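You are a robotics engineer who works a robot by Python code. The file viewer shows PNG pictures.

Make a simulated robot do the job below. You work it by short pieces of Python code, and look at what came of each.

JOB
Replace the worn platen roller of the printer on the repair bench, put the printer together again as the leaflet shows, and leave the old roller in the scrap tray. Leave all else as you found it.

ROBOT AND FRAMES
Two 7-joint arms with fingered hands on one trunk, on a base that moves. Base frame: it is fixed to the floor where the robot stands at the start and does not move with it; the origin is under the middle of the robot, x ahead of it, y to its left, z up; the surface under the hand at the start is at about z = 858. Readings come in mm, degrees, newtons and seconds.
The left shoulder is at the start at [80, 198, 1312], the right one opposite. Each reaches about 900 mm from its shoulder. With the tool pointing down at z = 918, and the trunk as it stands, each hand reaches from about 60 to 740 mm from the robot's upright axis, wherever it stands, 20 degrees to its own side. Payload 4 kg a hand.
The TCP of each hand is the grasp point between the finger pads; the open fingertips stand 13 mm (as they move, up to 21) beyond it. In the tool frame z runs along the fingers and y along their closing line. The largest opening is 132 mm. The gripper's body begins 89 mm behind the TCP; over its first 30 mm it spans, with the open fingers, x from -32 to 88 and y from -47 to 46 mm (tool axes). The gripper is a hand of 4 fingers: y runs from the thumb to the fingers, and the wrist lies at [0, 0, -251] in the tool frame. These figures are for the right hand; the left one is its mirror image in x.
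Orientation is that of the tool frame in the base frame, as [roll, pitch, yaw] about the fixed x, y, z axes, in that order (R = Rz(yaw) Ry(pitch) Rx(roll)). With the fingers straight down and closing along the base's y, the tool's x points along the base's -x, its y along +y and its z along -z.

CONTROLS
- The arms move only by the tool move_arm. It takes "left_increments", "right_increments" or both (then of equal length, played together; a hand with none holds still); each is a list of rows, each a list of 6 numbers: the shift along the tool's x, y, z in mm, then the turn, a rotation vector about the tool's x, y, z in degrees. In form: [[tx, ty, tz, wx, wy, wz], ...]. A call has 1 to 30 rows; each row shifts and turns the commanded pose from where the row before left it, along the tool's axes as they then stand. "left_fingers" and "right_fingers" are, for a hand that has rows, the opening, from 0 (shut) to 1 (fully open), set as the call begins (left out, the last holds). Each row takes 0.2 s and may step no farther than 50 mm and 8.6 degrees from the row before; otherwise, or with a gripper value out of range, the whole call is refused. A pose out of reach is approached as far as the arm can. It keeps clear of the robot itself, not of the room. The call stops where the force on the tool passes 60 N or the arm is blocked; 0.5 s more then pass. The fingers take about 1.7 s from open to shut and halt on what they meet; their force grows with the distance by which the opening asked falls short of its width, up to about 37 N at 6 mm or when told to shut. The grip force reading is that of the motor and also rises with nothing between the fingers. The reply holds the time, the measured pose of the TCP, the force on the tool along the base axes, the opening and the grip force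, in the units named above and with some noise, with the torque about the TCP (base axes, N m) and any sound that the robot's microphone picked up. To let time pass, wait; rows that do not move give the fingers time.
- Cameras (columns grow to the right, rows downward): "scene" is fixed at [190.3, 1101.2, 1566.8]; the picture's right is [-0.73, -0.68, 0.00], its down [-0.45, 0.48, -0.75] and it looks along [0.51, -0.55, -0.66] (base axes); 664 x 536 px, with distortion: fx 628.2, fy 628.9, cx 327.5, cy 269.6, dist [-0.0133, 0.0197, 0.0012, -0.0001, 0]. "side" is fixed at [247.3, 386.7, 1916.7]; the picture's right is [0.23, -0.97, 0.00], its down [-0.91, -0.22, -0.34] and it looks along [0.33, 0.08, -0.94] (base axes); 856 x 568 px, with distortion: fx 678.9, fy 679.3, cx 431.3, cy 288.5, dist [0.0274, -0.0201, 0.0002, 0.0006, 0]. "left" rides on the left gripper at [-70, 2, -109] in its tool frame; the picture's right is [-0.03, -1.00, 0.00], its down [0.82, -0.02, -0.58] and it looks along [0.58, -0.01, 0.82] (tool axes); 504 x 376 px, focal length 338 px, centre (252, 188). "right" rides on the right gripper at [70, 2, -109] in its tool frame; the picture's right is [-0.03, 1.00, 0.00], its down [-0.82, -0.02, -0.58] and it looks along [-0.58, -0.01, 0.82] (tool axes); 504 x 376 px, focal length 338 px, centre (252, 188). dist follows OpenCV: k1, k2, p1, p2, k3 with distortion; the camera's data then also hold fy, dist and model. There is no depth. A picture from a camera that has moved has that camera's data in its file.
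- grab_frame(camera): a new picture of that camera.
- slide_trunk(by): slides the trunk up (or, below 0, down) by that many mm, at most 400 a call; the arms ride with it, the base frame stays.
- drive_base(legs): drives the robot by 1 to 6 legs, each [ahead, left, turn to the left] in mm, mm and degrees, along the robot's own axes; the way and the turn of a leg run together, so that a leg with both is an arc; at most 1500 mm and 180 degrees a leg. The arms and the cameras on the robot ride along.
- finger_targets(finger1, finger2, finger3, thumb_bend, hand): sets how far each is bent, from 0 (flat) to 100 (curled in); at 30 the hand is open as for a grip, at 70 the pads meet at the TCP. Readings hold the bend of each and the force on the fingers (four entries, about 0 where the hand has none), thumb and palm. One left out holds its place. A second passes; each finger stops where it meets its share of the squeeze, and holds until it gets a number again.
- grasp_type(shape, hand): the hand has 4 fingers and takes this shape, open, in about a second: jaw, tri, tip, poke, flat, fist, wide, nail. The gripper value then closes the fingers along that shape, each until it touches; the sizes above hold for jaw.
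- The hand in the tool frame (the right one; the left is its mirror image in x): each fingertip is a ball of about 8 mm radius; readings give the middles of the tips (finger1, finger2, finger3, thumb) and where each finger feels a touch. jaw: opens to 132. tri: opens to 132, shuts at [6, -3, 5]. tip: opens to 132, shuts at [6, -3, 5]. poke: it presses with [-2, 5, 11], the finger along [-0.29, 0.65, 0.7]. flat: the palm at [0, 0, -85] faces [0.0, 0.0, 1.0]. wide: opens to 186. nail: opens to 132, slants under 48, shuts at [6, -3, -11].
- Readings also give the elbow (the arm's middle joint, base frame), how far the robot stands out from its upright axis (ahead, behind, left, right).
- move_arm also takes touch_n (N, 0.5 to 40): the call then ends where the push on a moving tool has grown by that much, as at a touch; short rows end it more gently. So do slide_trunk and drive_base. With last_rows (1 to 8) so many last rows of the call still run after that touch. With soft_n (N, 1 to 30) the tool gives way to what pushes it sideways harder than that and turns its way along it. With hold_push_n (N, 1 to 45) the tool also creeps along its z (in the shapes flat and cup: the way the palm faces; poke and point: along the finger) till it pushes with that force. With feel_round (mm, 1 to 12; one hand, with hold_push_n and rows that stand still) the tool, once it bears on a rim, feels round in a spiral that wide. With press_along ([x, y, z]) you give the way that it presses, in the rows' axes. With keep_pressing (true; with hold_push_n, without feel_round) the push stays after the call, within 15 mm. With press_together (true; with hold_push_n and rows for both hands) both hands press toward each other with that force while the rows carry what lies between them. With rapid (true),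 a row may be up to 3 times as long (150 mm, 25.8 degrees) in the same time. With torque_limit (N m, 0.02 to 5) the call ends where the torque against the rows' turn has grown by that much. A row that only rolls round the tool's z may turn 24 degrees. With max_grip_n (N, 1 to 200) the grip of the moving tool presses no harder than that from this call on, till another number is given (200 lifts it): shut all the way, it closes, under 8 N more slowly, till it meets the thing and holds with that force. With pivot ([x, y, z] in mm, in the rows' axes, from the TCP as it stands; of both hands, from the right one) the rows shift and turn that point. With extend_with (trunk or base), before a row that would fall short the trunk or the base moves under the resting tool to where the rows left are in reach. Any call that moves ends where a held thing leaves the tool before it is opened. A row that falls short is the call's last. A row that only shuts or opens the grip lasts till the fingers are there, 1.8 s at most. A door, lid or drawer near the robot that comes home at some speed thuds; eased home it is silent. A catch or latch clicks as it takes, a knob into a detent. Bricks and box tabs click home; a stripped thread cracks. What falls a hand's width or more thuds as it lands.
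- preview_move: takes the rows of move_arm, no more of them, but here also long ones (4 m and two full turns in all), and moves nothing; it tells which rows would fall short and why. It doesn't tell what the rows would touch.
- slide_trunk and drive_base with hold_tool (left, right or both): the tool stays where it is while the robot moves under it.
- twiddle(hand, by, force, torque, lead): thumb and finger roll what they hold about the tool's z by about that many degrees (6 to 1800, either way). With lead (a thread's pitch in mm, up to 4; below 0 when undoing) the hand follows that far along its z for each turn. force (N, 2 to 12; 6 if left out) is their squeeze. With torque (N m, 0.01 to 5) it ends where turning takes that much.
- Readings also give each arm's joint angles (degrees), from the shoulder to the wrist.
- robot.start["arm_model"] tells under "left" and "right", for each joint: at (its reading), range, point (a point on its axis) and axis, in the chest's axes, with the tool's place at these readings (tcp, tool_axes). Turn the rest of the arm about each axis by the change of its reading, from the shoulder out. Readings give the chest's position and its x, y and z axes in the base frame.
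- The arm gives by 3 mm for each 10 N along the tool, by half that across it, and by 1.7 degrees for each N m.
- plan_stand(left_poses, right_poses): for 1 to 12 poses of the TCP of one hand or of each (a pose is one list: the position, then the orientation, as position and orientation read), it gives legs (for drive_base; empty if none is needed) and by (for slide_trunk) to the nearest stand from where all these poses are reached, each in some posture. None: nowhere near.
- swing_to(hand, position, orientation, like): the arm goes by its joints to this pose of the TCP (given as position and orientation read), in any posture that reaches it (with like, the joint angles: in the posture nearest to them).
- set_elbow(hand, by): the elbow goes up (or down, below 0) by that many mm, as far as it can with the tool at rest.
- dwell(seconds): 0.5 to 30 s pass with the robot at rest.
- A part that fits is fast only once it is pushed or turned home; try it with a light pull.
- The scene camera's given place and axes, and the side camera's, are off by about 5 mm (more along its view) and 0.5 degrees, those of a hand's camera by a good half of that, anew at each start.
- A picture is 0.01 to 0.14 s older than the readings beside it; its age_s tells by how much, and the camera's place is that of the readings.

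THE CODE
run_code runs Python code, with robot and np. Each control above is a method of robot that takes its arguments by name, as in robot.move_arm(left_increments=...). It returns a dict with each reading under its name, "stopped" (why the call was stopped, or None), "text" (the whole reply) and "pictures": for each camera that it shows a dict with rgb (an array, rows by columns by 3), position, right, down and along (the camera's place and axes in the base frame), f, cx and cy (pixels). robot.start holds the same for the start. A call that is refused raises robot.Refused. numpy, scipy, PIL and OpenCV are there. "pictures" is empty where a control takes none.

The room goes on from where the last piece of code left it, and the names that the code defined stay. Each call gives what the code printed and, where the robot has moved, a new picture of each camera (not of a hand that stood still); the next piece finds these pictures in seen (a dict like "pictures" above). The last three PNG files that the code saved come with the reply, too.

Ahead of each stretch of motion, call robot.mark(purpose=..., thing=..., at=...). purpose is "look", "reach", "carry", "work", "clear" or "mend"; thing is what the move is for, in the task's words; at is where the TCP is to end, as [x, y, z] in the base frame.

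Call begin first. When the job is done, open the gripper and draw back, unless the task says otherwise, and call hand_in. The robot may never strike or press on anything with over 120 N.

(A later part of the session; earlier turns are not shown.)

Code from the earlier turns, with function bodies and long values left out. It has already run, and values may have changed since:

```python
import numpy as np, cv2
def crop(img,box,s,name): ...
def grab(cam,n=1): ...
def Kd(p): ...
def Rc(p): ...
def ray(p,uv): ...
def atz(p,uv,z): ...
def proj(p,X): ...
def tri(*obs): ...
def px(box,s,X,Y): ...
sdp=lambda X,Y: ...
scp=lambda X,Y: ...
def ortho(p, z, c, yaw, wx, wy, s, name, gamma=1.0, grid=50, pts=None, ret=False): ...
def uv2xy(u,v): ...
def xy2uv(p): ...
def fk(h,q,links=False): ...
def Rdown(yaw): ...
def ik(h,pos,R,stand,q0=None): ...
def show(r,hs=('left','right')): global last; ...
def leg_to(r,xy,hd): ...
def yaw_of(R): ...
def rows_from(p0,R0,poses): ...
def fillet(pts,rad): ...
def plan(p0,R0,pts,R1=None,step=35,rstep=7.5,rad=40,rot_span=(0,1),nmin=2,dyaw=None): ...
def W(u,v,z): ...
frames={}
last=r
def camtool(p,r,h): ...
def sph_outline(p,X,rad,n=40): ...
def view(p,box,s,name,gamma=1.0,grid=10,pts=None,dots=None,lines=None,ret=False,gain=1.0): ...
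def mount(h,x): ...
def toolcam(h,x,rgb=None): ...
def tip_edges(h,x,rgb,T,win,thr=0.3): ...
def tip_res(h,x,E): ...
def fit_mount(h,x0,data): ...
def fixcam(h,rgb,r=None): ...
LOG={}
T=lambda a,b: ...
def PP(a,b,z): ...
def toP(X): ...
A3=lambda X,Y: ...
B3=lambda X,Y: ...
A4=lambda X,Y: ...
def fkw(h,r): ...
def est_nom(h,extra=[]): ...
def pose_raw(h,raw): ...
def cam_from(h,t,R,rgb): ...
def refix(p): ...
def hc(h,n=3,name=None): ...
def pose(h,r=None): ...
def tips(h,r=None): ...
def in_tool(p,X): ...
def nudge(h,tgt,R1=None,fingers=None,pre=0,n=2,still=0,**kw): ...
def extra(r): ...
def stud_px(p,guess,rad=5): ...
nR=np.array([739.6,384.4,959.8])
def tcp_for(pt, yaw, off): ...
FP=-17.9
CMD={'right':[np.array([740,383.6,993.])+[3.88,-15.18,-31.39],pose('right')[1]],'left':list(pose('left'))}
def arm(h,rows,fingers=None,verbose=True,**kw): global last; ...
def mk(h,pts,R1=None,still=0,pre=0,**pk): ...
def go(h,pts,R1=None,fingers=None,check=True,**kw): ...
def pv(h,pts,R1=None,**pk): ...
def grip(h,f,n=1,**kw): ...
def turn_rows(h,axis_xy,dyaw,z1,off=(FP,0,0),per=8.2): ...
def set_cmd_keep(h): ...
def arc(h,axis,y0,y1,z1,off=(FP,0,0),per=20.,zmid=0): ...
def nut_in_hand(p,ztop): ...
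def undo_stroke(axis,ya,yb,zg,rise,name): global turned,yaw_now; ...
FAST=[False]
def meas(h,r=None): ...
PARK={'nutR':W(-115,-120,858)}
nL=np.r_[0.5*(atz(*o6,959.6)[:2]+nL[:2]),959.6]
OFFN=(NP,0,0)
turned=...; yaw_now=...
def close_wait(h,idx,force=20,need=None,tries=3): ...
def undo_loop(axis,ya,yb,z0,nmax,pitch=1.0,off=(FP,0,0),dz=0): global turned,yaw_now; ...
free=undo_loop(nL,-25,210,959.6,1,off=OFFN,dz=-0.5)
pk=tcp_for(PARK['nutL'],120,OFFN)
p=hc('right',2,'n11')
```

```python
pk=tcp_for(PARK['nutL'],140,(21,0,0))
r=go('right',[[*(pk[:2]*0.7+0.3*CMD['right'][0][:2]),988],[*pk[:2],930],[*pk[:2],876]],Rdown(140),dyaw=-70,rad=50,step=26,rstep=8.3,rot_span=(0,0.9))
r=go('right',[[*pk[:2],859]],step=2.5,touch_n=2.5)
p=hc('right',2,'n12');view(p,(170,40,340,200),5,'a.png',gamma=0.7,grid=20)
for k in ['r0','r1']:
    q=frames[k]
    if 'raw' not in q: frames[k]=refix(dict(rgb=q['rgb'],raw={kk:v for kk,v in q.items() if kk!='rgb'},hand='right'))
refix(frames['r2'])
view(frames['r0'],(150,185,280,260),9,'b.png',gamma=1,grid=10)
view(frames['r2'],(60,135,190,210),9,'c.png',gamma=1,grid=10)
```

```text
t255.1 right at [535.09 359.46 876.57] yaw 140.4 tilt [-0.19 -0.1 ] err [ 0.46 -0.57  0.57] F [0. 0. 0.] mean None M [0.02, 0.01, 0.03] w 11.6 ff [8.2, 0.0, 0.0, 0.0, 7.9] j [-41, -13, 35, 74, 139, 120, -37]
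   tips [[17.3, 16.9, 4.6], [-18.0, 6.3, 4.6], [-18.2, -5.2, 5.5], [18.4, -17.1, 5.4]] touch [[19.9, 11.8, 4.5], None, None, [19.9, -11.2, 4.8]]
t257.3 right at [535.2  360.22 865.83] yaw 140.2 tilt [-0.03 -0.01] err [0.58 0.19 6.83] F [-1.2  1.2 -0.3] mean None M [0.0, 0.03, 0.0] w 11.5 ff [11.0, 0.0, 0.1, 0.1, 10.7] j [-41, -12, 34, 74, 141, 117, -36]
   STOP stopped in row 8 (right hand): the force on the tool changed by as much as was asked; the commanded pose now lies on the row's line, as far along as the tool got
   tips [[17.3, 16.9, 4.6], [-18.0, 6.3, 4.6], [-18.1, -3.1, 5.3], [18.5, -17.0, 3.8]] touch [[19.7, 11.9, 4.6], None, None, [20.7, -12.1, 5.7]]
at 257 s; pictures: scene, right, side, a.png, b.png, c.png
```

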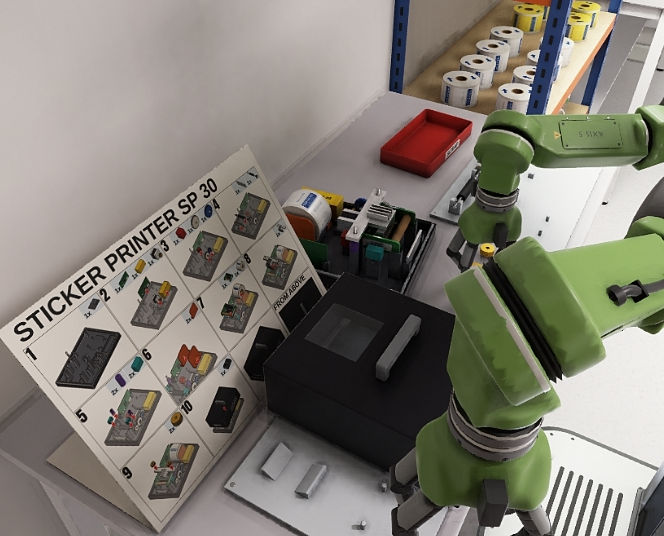

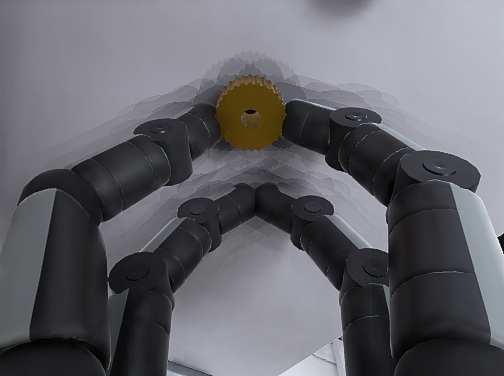

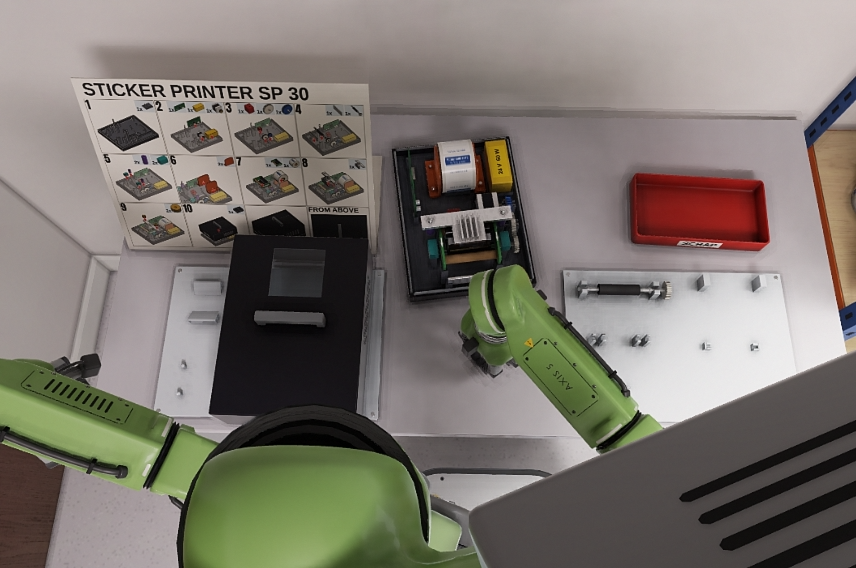

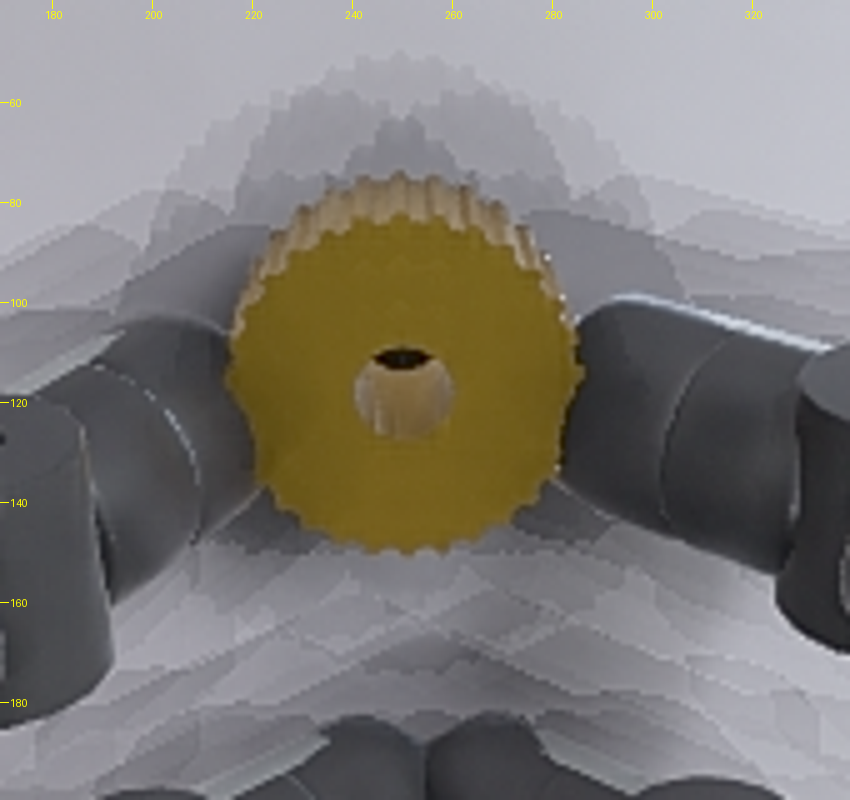

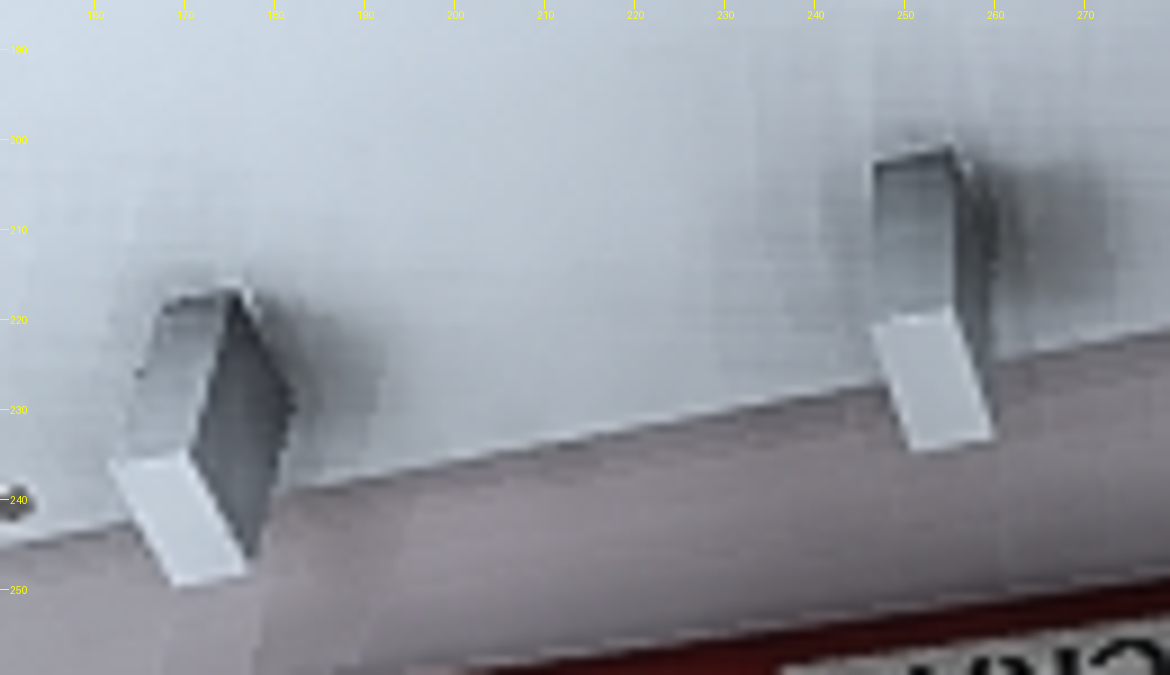

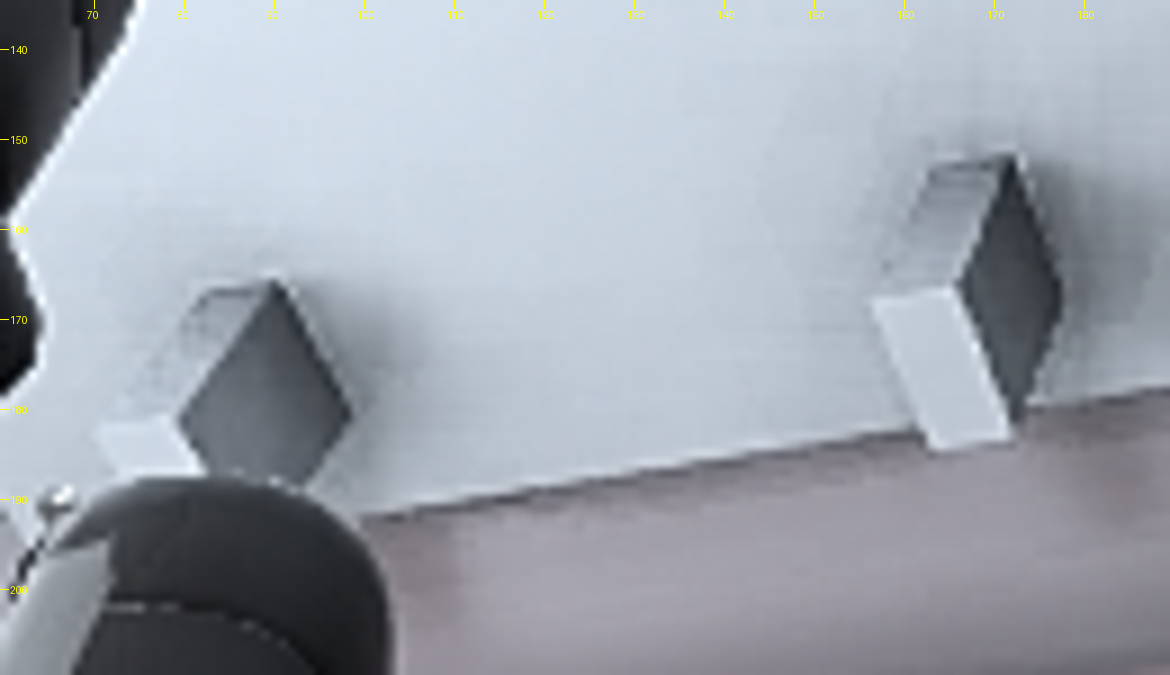

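```python
LOG['nutL_park']=(CMD['right'][0].copy(),140.2)
robot.mark(purpose='clear',thing='left thumb nut',at=[*pk[:2],900])
r=arm('right',[[0,0,-0.5,0,0,0],[0,0,-0.5,0,0,0],[0]*6],0.24,max_grip_n=200)
frames['nutL_down']=hc('right',2)
PO=(nR+nL)[:2]/2;PY=float(np.degrees(np.arctan2(-(nL-nR)[0],(nL-nR)[1])));print(PO,PY,np.linalg.norm(nL-nR))
PY=20.4
robot.mark(purpose='reach',thing='print head',at=PP(-16,0,948).tolist())
t=CMD['right'][0];tl=PP(-16,0,990)
r=go('right',[t+[0,0,25]],step=14,check=False) if False else None
rows=mk('right',[t+[0,0,50],[*(0.6*t[:2]+0.4*tl[:2]),992],[*tl[:2],998],tl],Rdown(PY+90),rad=45,step=30,rot_span=(0.1,0.9))
r=arm('right',rows[:3],check=None) if False else None
print(robot.preview_move(right_increments=rows)['text'].split('\n')[0])
r=arm('right',rows,0.56)
p=hc('right',4,'h0');view(p,(90,0,420,300),4.2,'a.png',gamma=0.7,grid=20)
a0=lambda X,Y:(frames['r0'],px((150,185),9,X,Y));a2=lambda X,Y:(frames['r2'],px((60,135),9,X,Y))
for n,a,b in [('L top near-r',(872,323),(872,298)),('L top near-l',(953,308),(955,288)),('L top far-l',(995,440),(1015,440)),('L top far-r',(913,453),(930,452)),('L foot near-l',(955,148),(1012,153)),('R top near-r',(110,460),(95,426)),('R top near-l',(190,452),(177,416)),('R foot near-l',(235,288),(276,280)),('screw',(12,503),(57,502))]:
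    X,e=tri(a0(*a),a2(*b));print(n,X,xy2uv(X),e)
```

```text
t258.8 right at [535.18 360.19 868.13] yaw 140.2 tilt [-0.1  -0.03] err [-0.03 -0.03  1.3 ] F [-0.1 -0.3 -0.6] mean None M [0.02, 0.0, -0.01] w 33.2 ff [0.0, 0.1, 0.1, 0.1, 0.0] j [-41, -12, 34, 74, 140, 118, -36]
[719.62 438.81] 20.160617631944348 115.93289173261712
every row is in reach
t261.5 right at [704.97 432.31 992.99] yaw 110.2 tilt [-0.12  0.15] err [ 0.35 -0.93  2.99] F [0.3 0.8 0.4] mean None M [0.0, 0.0, 0.0] w 73.2 ff [0.0, 0.0, 0.0, 0.1, 0.1] j [-31, 25, 29, 50, 133, 130, -23]
L top near-r [717.2  33.7 889. ] [ -20.17 -401.45] [0.2, 0.2]
L top near-l [716.1  42.5 888.3] [ -19.34 -392.62] [0.0, 0.0]
L top far-l [735.2  46.8 888.8] [   0.24 -392.56] [0.1, 0.1]
L top far-r [736.7  37.5 889.1] [  -0.31 -401.96] [0.0, 0.0]
L foot near-l [715.3  43.1 860.5] [ -19.99 -391.86] [0.1, 0.1]
R top near-r [736.3 -53.9 887.7] [ -20.48 -491.11] [0.2, 0.2]
R top near-l [734.3 -44.1 888.6] [ -20.31 -481.11] [0.0, 0.0]
R foot near-l [733.8 -44.2 860.7] [ -20.82 -481.1 ] [0.2, 0.2]
screw [762.5 -75.5 866.4] [   0.42 -517.87] [0.1, 0.1]
at 262 s; pictures: scene, right, side, a.png
```

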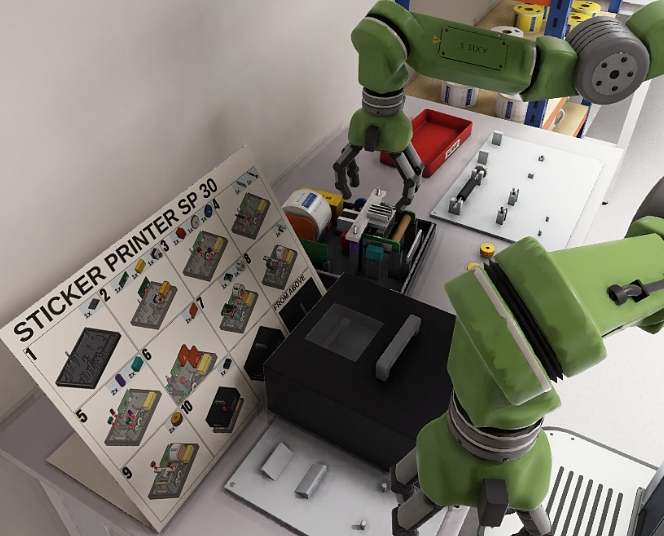

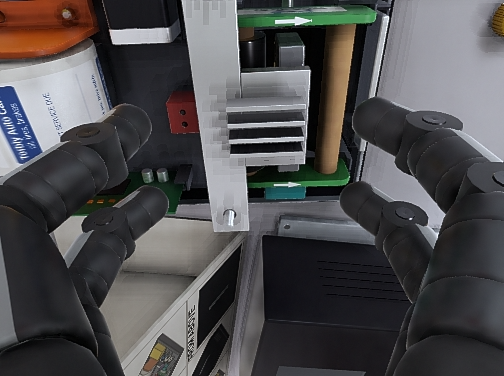

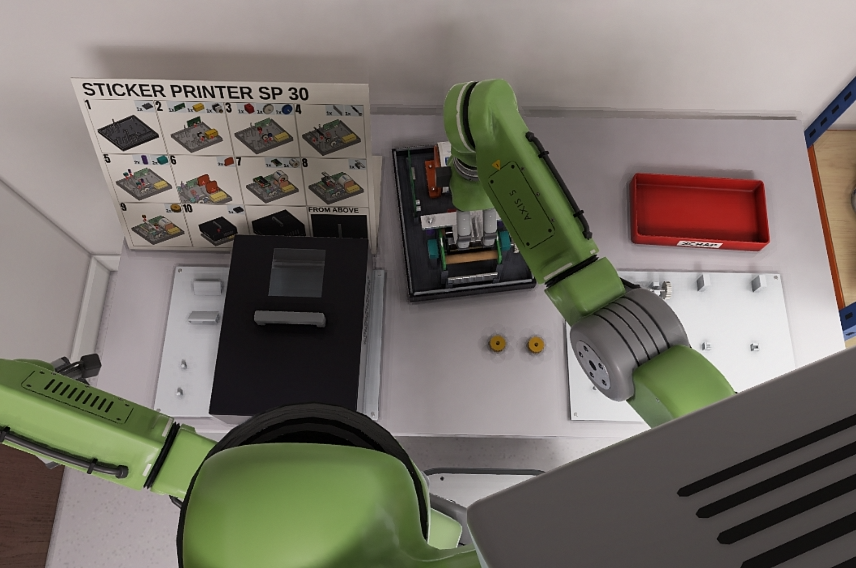

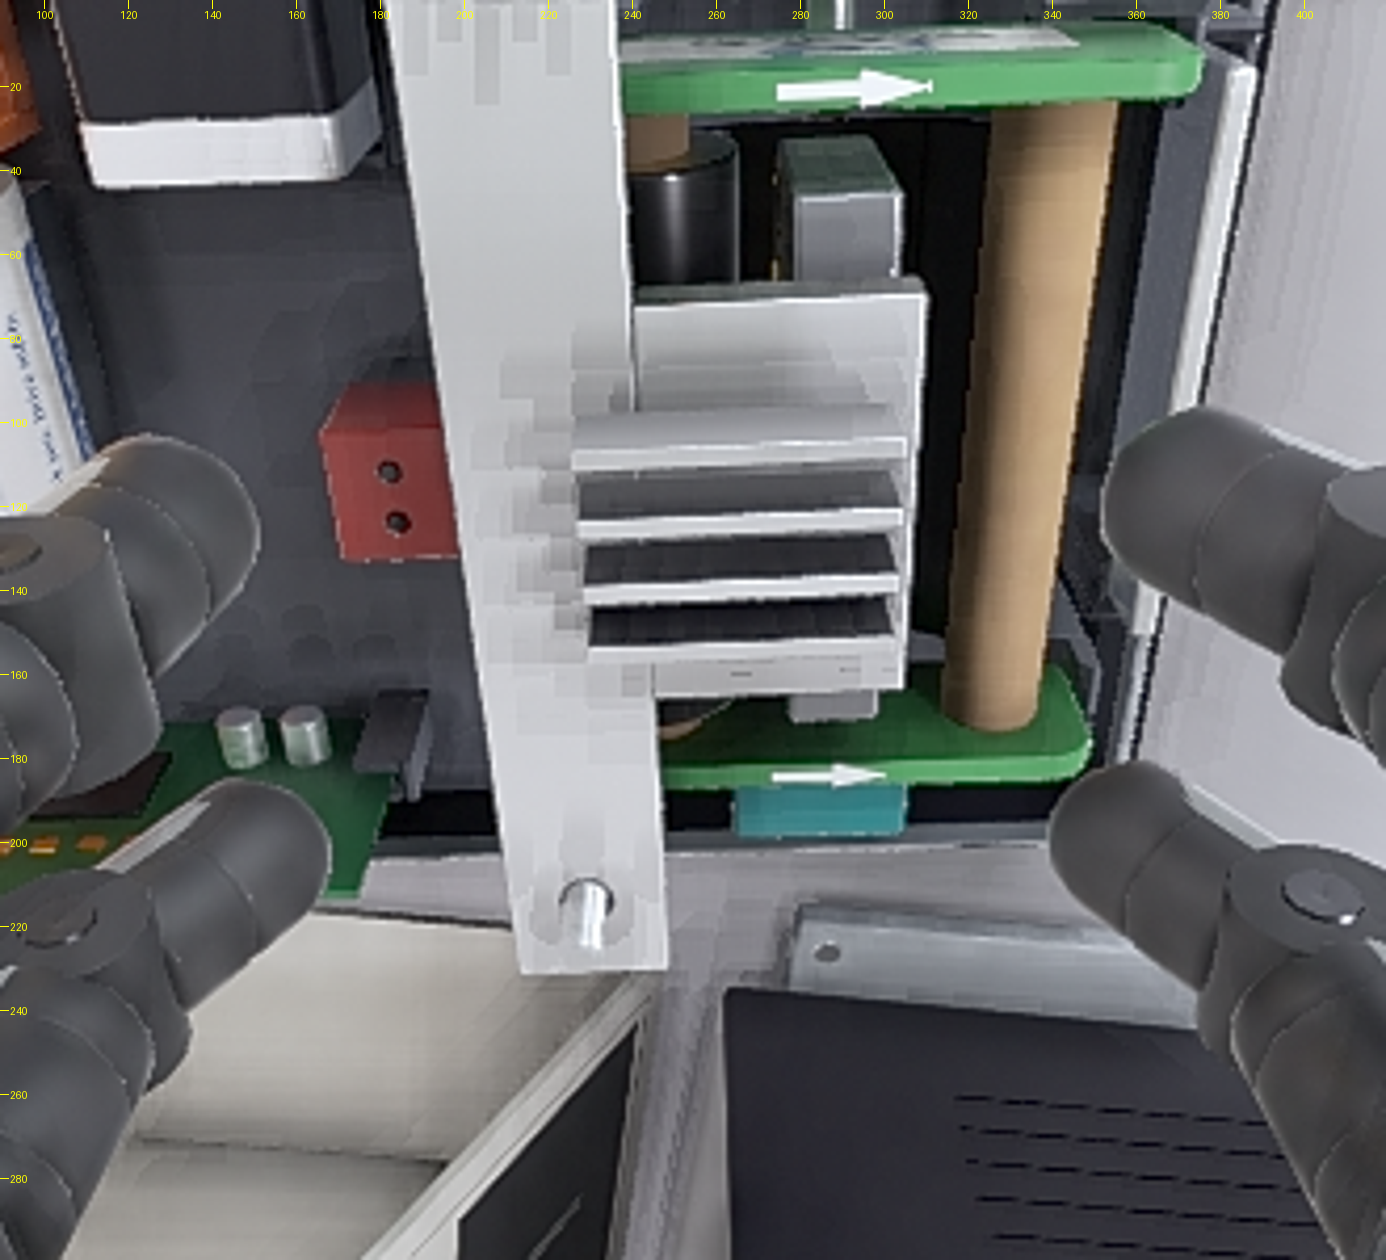

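```python
p=frames['h0'];H0=lambda X,Y:(p,px((90,0),4.2,X,Y))
print('plate FR',tri(H0(924,294),A4(1030,608),A3(808,335)))
for n,q in dict(FR=(924,294),FL=(905,688),barBL=(521,973),barFL=(667,968),barB0=(392,20),hole=(586,903),inR=(636,303),inL=(654,697)).items(): print(n,toP(atz(*H0(*q),946)))
print('arrowR',toP(tri(H0(777,93),A3(563,212))[0]),'arrowL',toP(tri(H0(772,777),A4(868,953))[0]))
tl=PP(-15.8,0,949.0)
r=go('right',[[*tl[:2],975],tl],Rdown(PY+90),step=10,rad=8,fingers=0.485,touch_n=5)
p=hc('right',3,'h1');view(p,(90,40,420,300),4.2,'a.png',gamma=0.7,grid=20,pts=proj(p,[PP(-42.8,-25,946),PP(-42.8,25,946),nL]))
```

```text
plate FR (array([688.4, 400.1, 946.5]), [0.3, 0.3, 0.3])
FR [-42.9 -25.6 946. ]
FL [-43.7  24.3 946. ]
barBL [ 10.6  71.9 946. ]
barFL [-11.1  71.7 946. ]
barB0 [ 10.6 -53.7 946. ]
hole [ -0.   58.7 946. ]
inR [-11.7 -25.7 946. ]
inL [-11.4  24.5 946. ]
arrowR [-27.4 -44.4 937. ] arrowL [-26.8  44.6 936.2]
t263.7 right at [705.17 433.21 949.59] yaw 110.3 tilt [-0.07  0.23] err [ 0.36 -0.09  0.59] F [-0.2 -0.7  0.5] mean None M [0.0, -0.02, 0.0] w 63.4 ff [0.0, 0.0, 0.0, 0.0, 0.0] j [-31, 26, 22, 49, 139, 120, -18]
at 264 s; pictures: scene, right, side, a.png
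```

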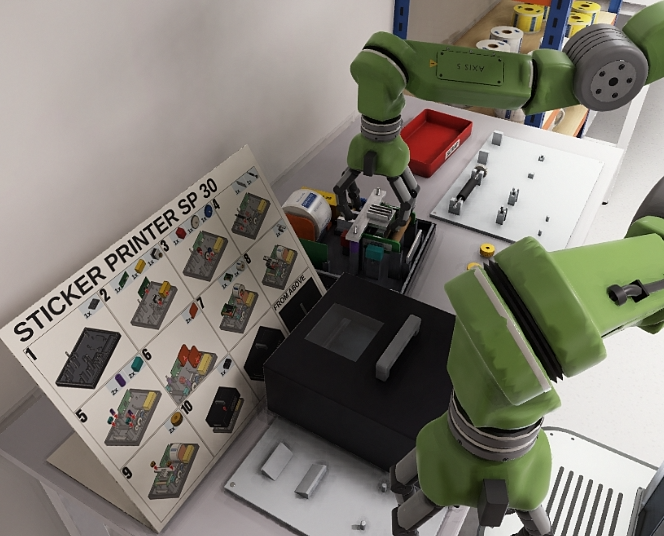

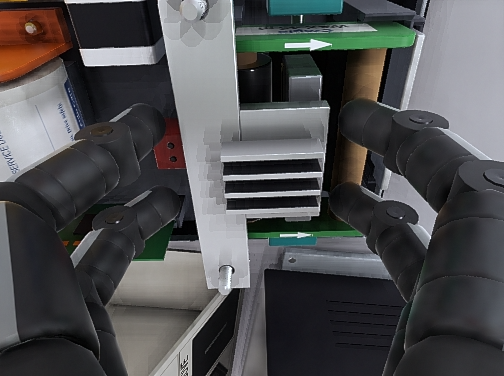

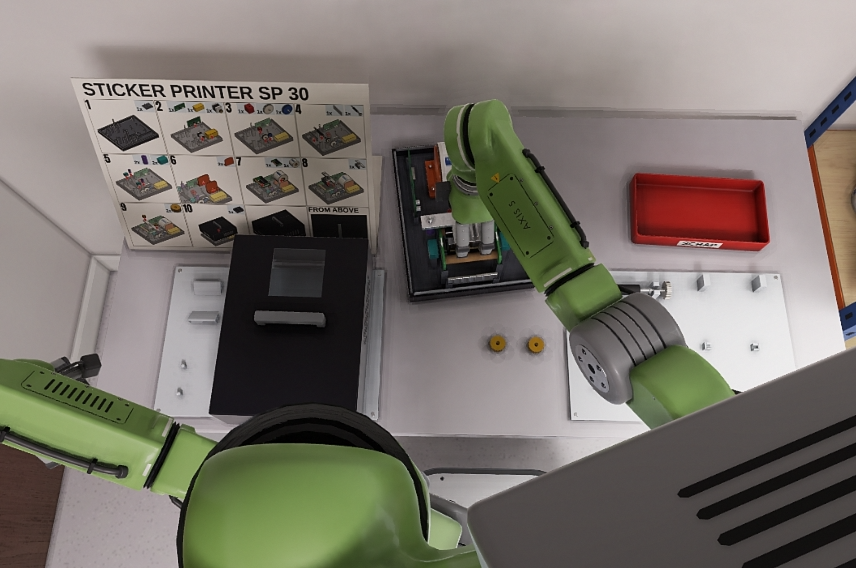

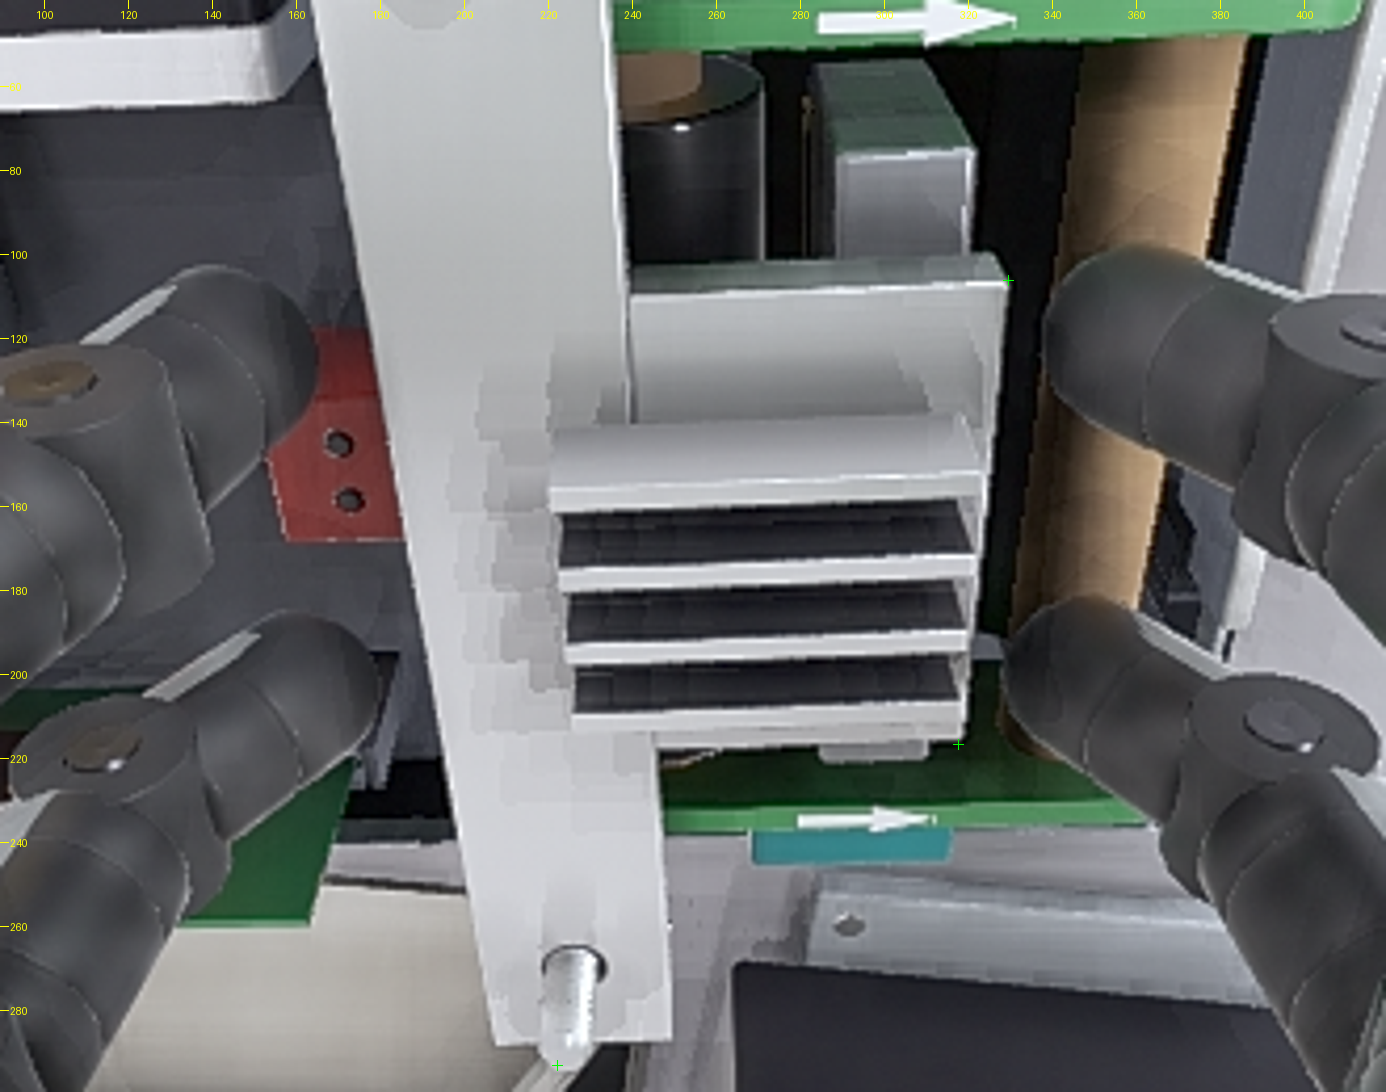

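```python
r=arm('right',[[0,0.7,2.0,0,0,0]])
r=close_wait('right',(0,1,2,4),force=200,need=20);show(r,('right',));print(r['right_fingertips'],r.get('right_touch'),r.get('right_mean force'))
p=hc('right',3,'h2');LOG['head_home']=(CMD['right'][0].copy(),CMD['right'][1].copy(),meas('right'));print(LOG['head_home'][0],LOG['head_home'][2][0])
view(p,(90,0,420,300),4.2,'a.png',gamma=0.7,grid=20)
```

```text
t264.4 right at [705.21 432.94 946.76] yaw 110.3 tilt [0.06 0.21] err [ 0.96 -0.1  -0.39] F [ 0.7  0.2 -0.4] mean None M [0.02, -0.04, 0.01] w 63.4 ff [0.0, 0.0, 0.0, 0.1, 0.0] j [-31, 27, 22, 49, 140, 119, -17]
t 265.5 stopped: None
  right [705.0, 432.4, 945.5] [-179.8, 0.1, -69.8] F [0.1, -0.1, 0.3] M [-0.05, -0.05, 0.0] w 48.2 g 37.0 ff [23.8, 23.3, 23.2, 0.1, 23.9, 0.0] q [-31.1, 26.6, 21.7, 48.6, 139.7, 119.2, -17.2]
[[18.5, 32.1, 5.2], [-16.9, 31.9, 4.6], [-18.0, -31.3, 5.0], [18.5, -30.9, 4.9]] [[18.1, 28.3, 4.7], [-17.6, 29.1, 4.2], [-18.1, -26.0, 5.2], [18.3, -25.9, 4.6]] [-0.23, 0.0, 0.17]
[704.67 432.94 946.87] [705.22 432.72 946.34]
at 265 s; pictures: scene, right, side, a.png
```

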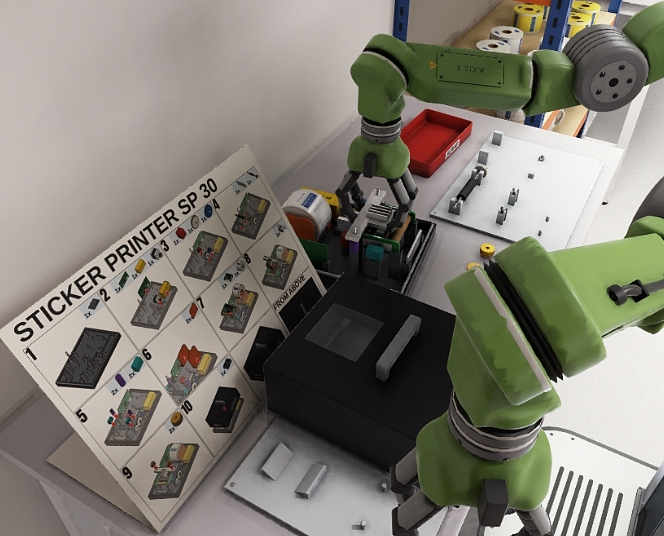

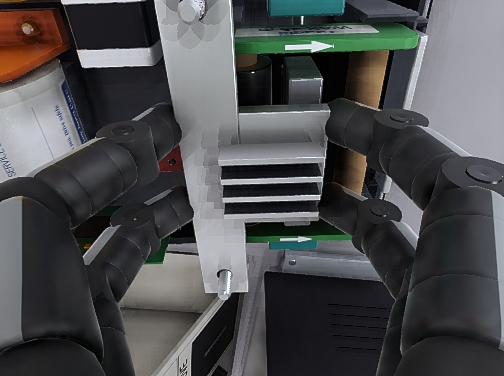

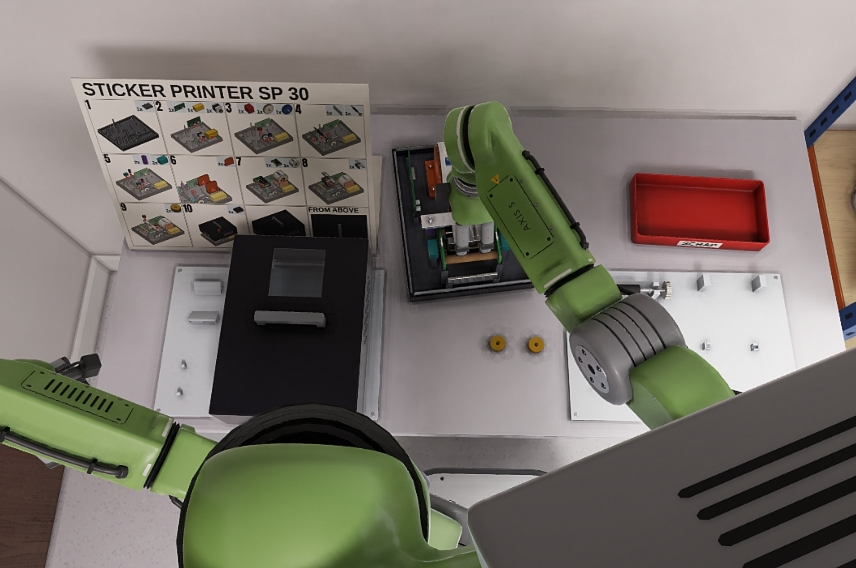

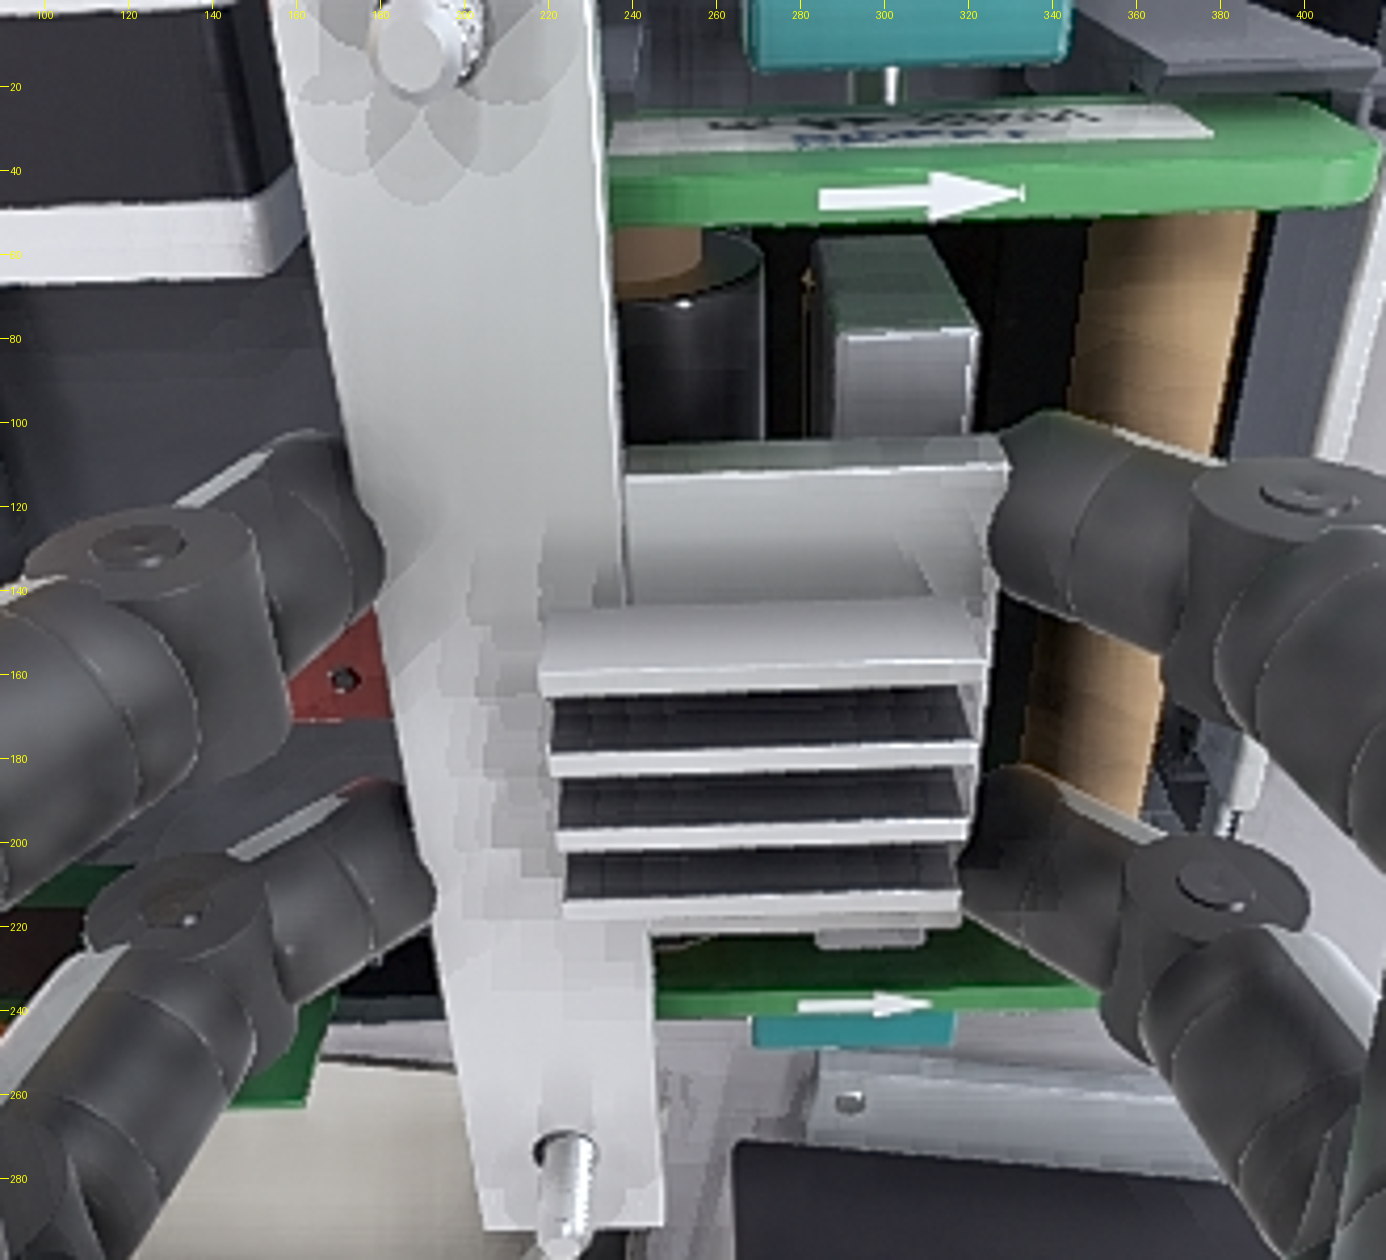

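```python
hp=W(-10.2-16.3,-441.7,895)
robot.mark(purpose='carry',thing='print head',at=hp.tolist())
t=CMD['right'][0].copy()
r=go('right',[t+[0,0,26]],step=5,touch_n=10)
p=hc('right',3,'h3');view(p,(90,0,420,310),4,'a.png',gamma=0.7,grid=20)
if not r['stopped']:
    r=go('right',[t+[0,0,66]],step=14)
    p=hc('right',3,'h4');view(p,(90,0,420,310),4,'b.png',gamma=0.7,grid=20)
    sc=grab('scene',3);view(sc,(325,130,445,290),7,'c.png',gamma=0.7)
```

```text
t267.1 right at [703.77 433.37 973.3 ] yaw 110.4 tilt [0.05 0.26] err [-0.9   0.43  0.43] F [ 0.  -0.4 -1.9] mean None M [0.02, -0.03, 0.02] w 47.8 ff [34.6, 33.6, 31.9, 0.0, 36.3] j [-31, 25, 26, 50, 136, 125, -21]
   tips [[18.5, 32.1, 5.2], [-18.9, 31.8, 4.7], [-17.7, -30.0, 4.3], [17.9, -29.7, 4.3]] touch [[18.4, 27.4, 4.9], [-17.2, 27.8, 4.4], [-17.9, -25.2, 5.4], [18.4, -26.1, 3.7]]
t268.3 right at [ 704.14  432.73 1013.44] yaw 110.3 tilt [-0.07  0.3 ] err [-0.53 -0.21  0.56] F [-0.9  0.  -1.6] mean None M [0.01, 0.02, -0.01] w 47.8 ff [34.8, 33.7, 32.0, 0.0, 36.3] j [-31, 24, 32, 50, 130, 134, -26]
   tips [[18.5, 32.1, 5.2], [-18.9, 31.8, 4.7], [-17.7, -30.0, 4.3], [17.9, -29.7, 4.3]] touch [[17.7, 28.0, 4.8], [-18.5, 27.1, 3.7], [-17.7, -25.2, 4.5], [18.4, -26.2, 3.4]]
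at 268 s; pictures: scene, right, side, a.png, b.png, c.png
```

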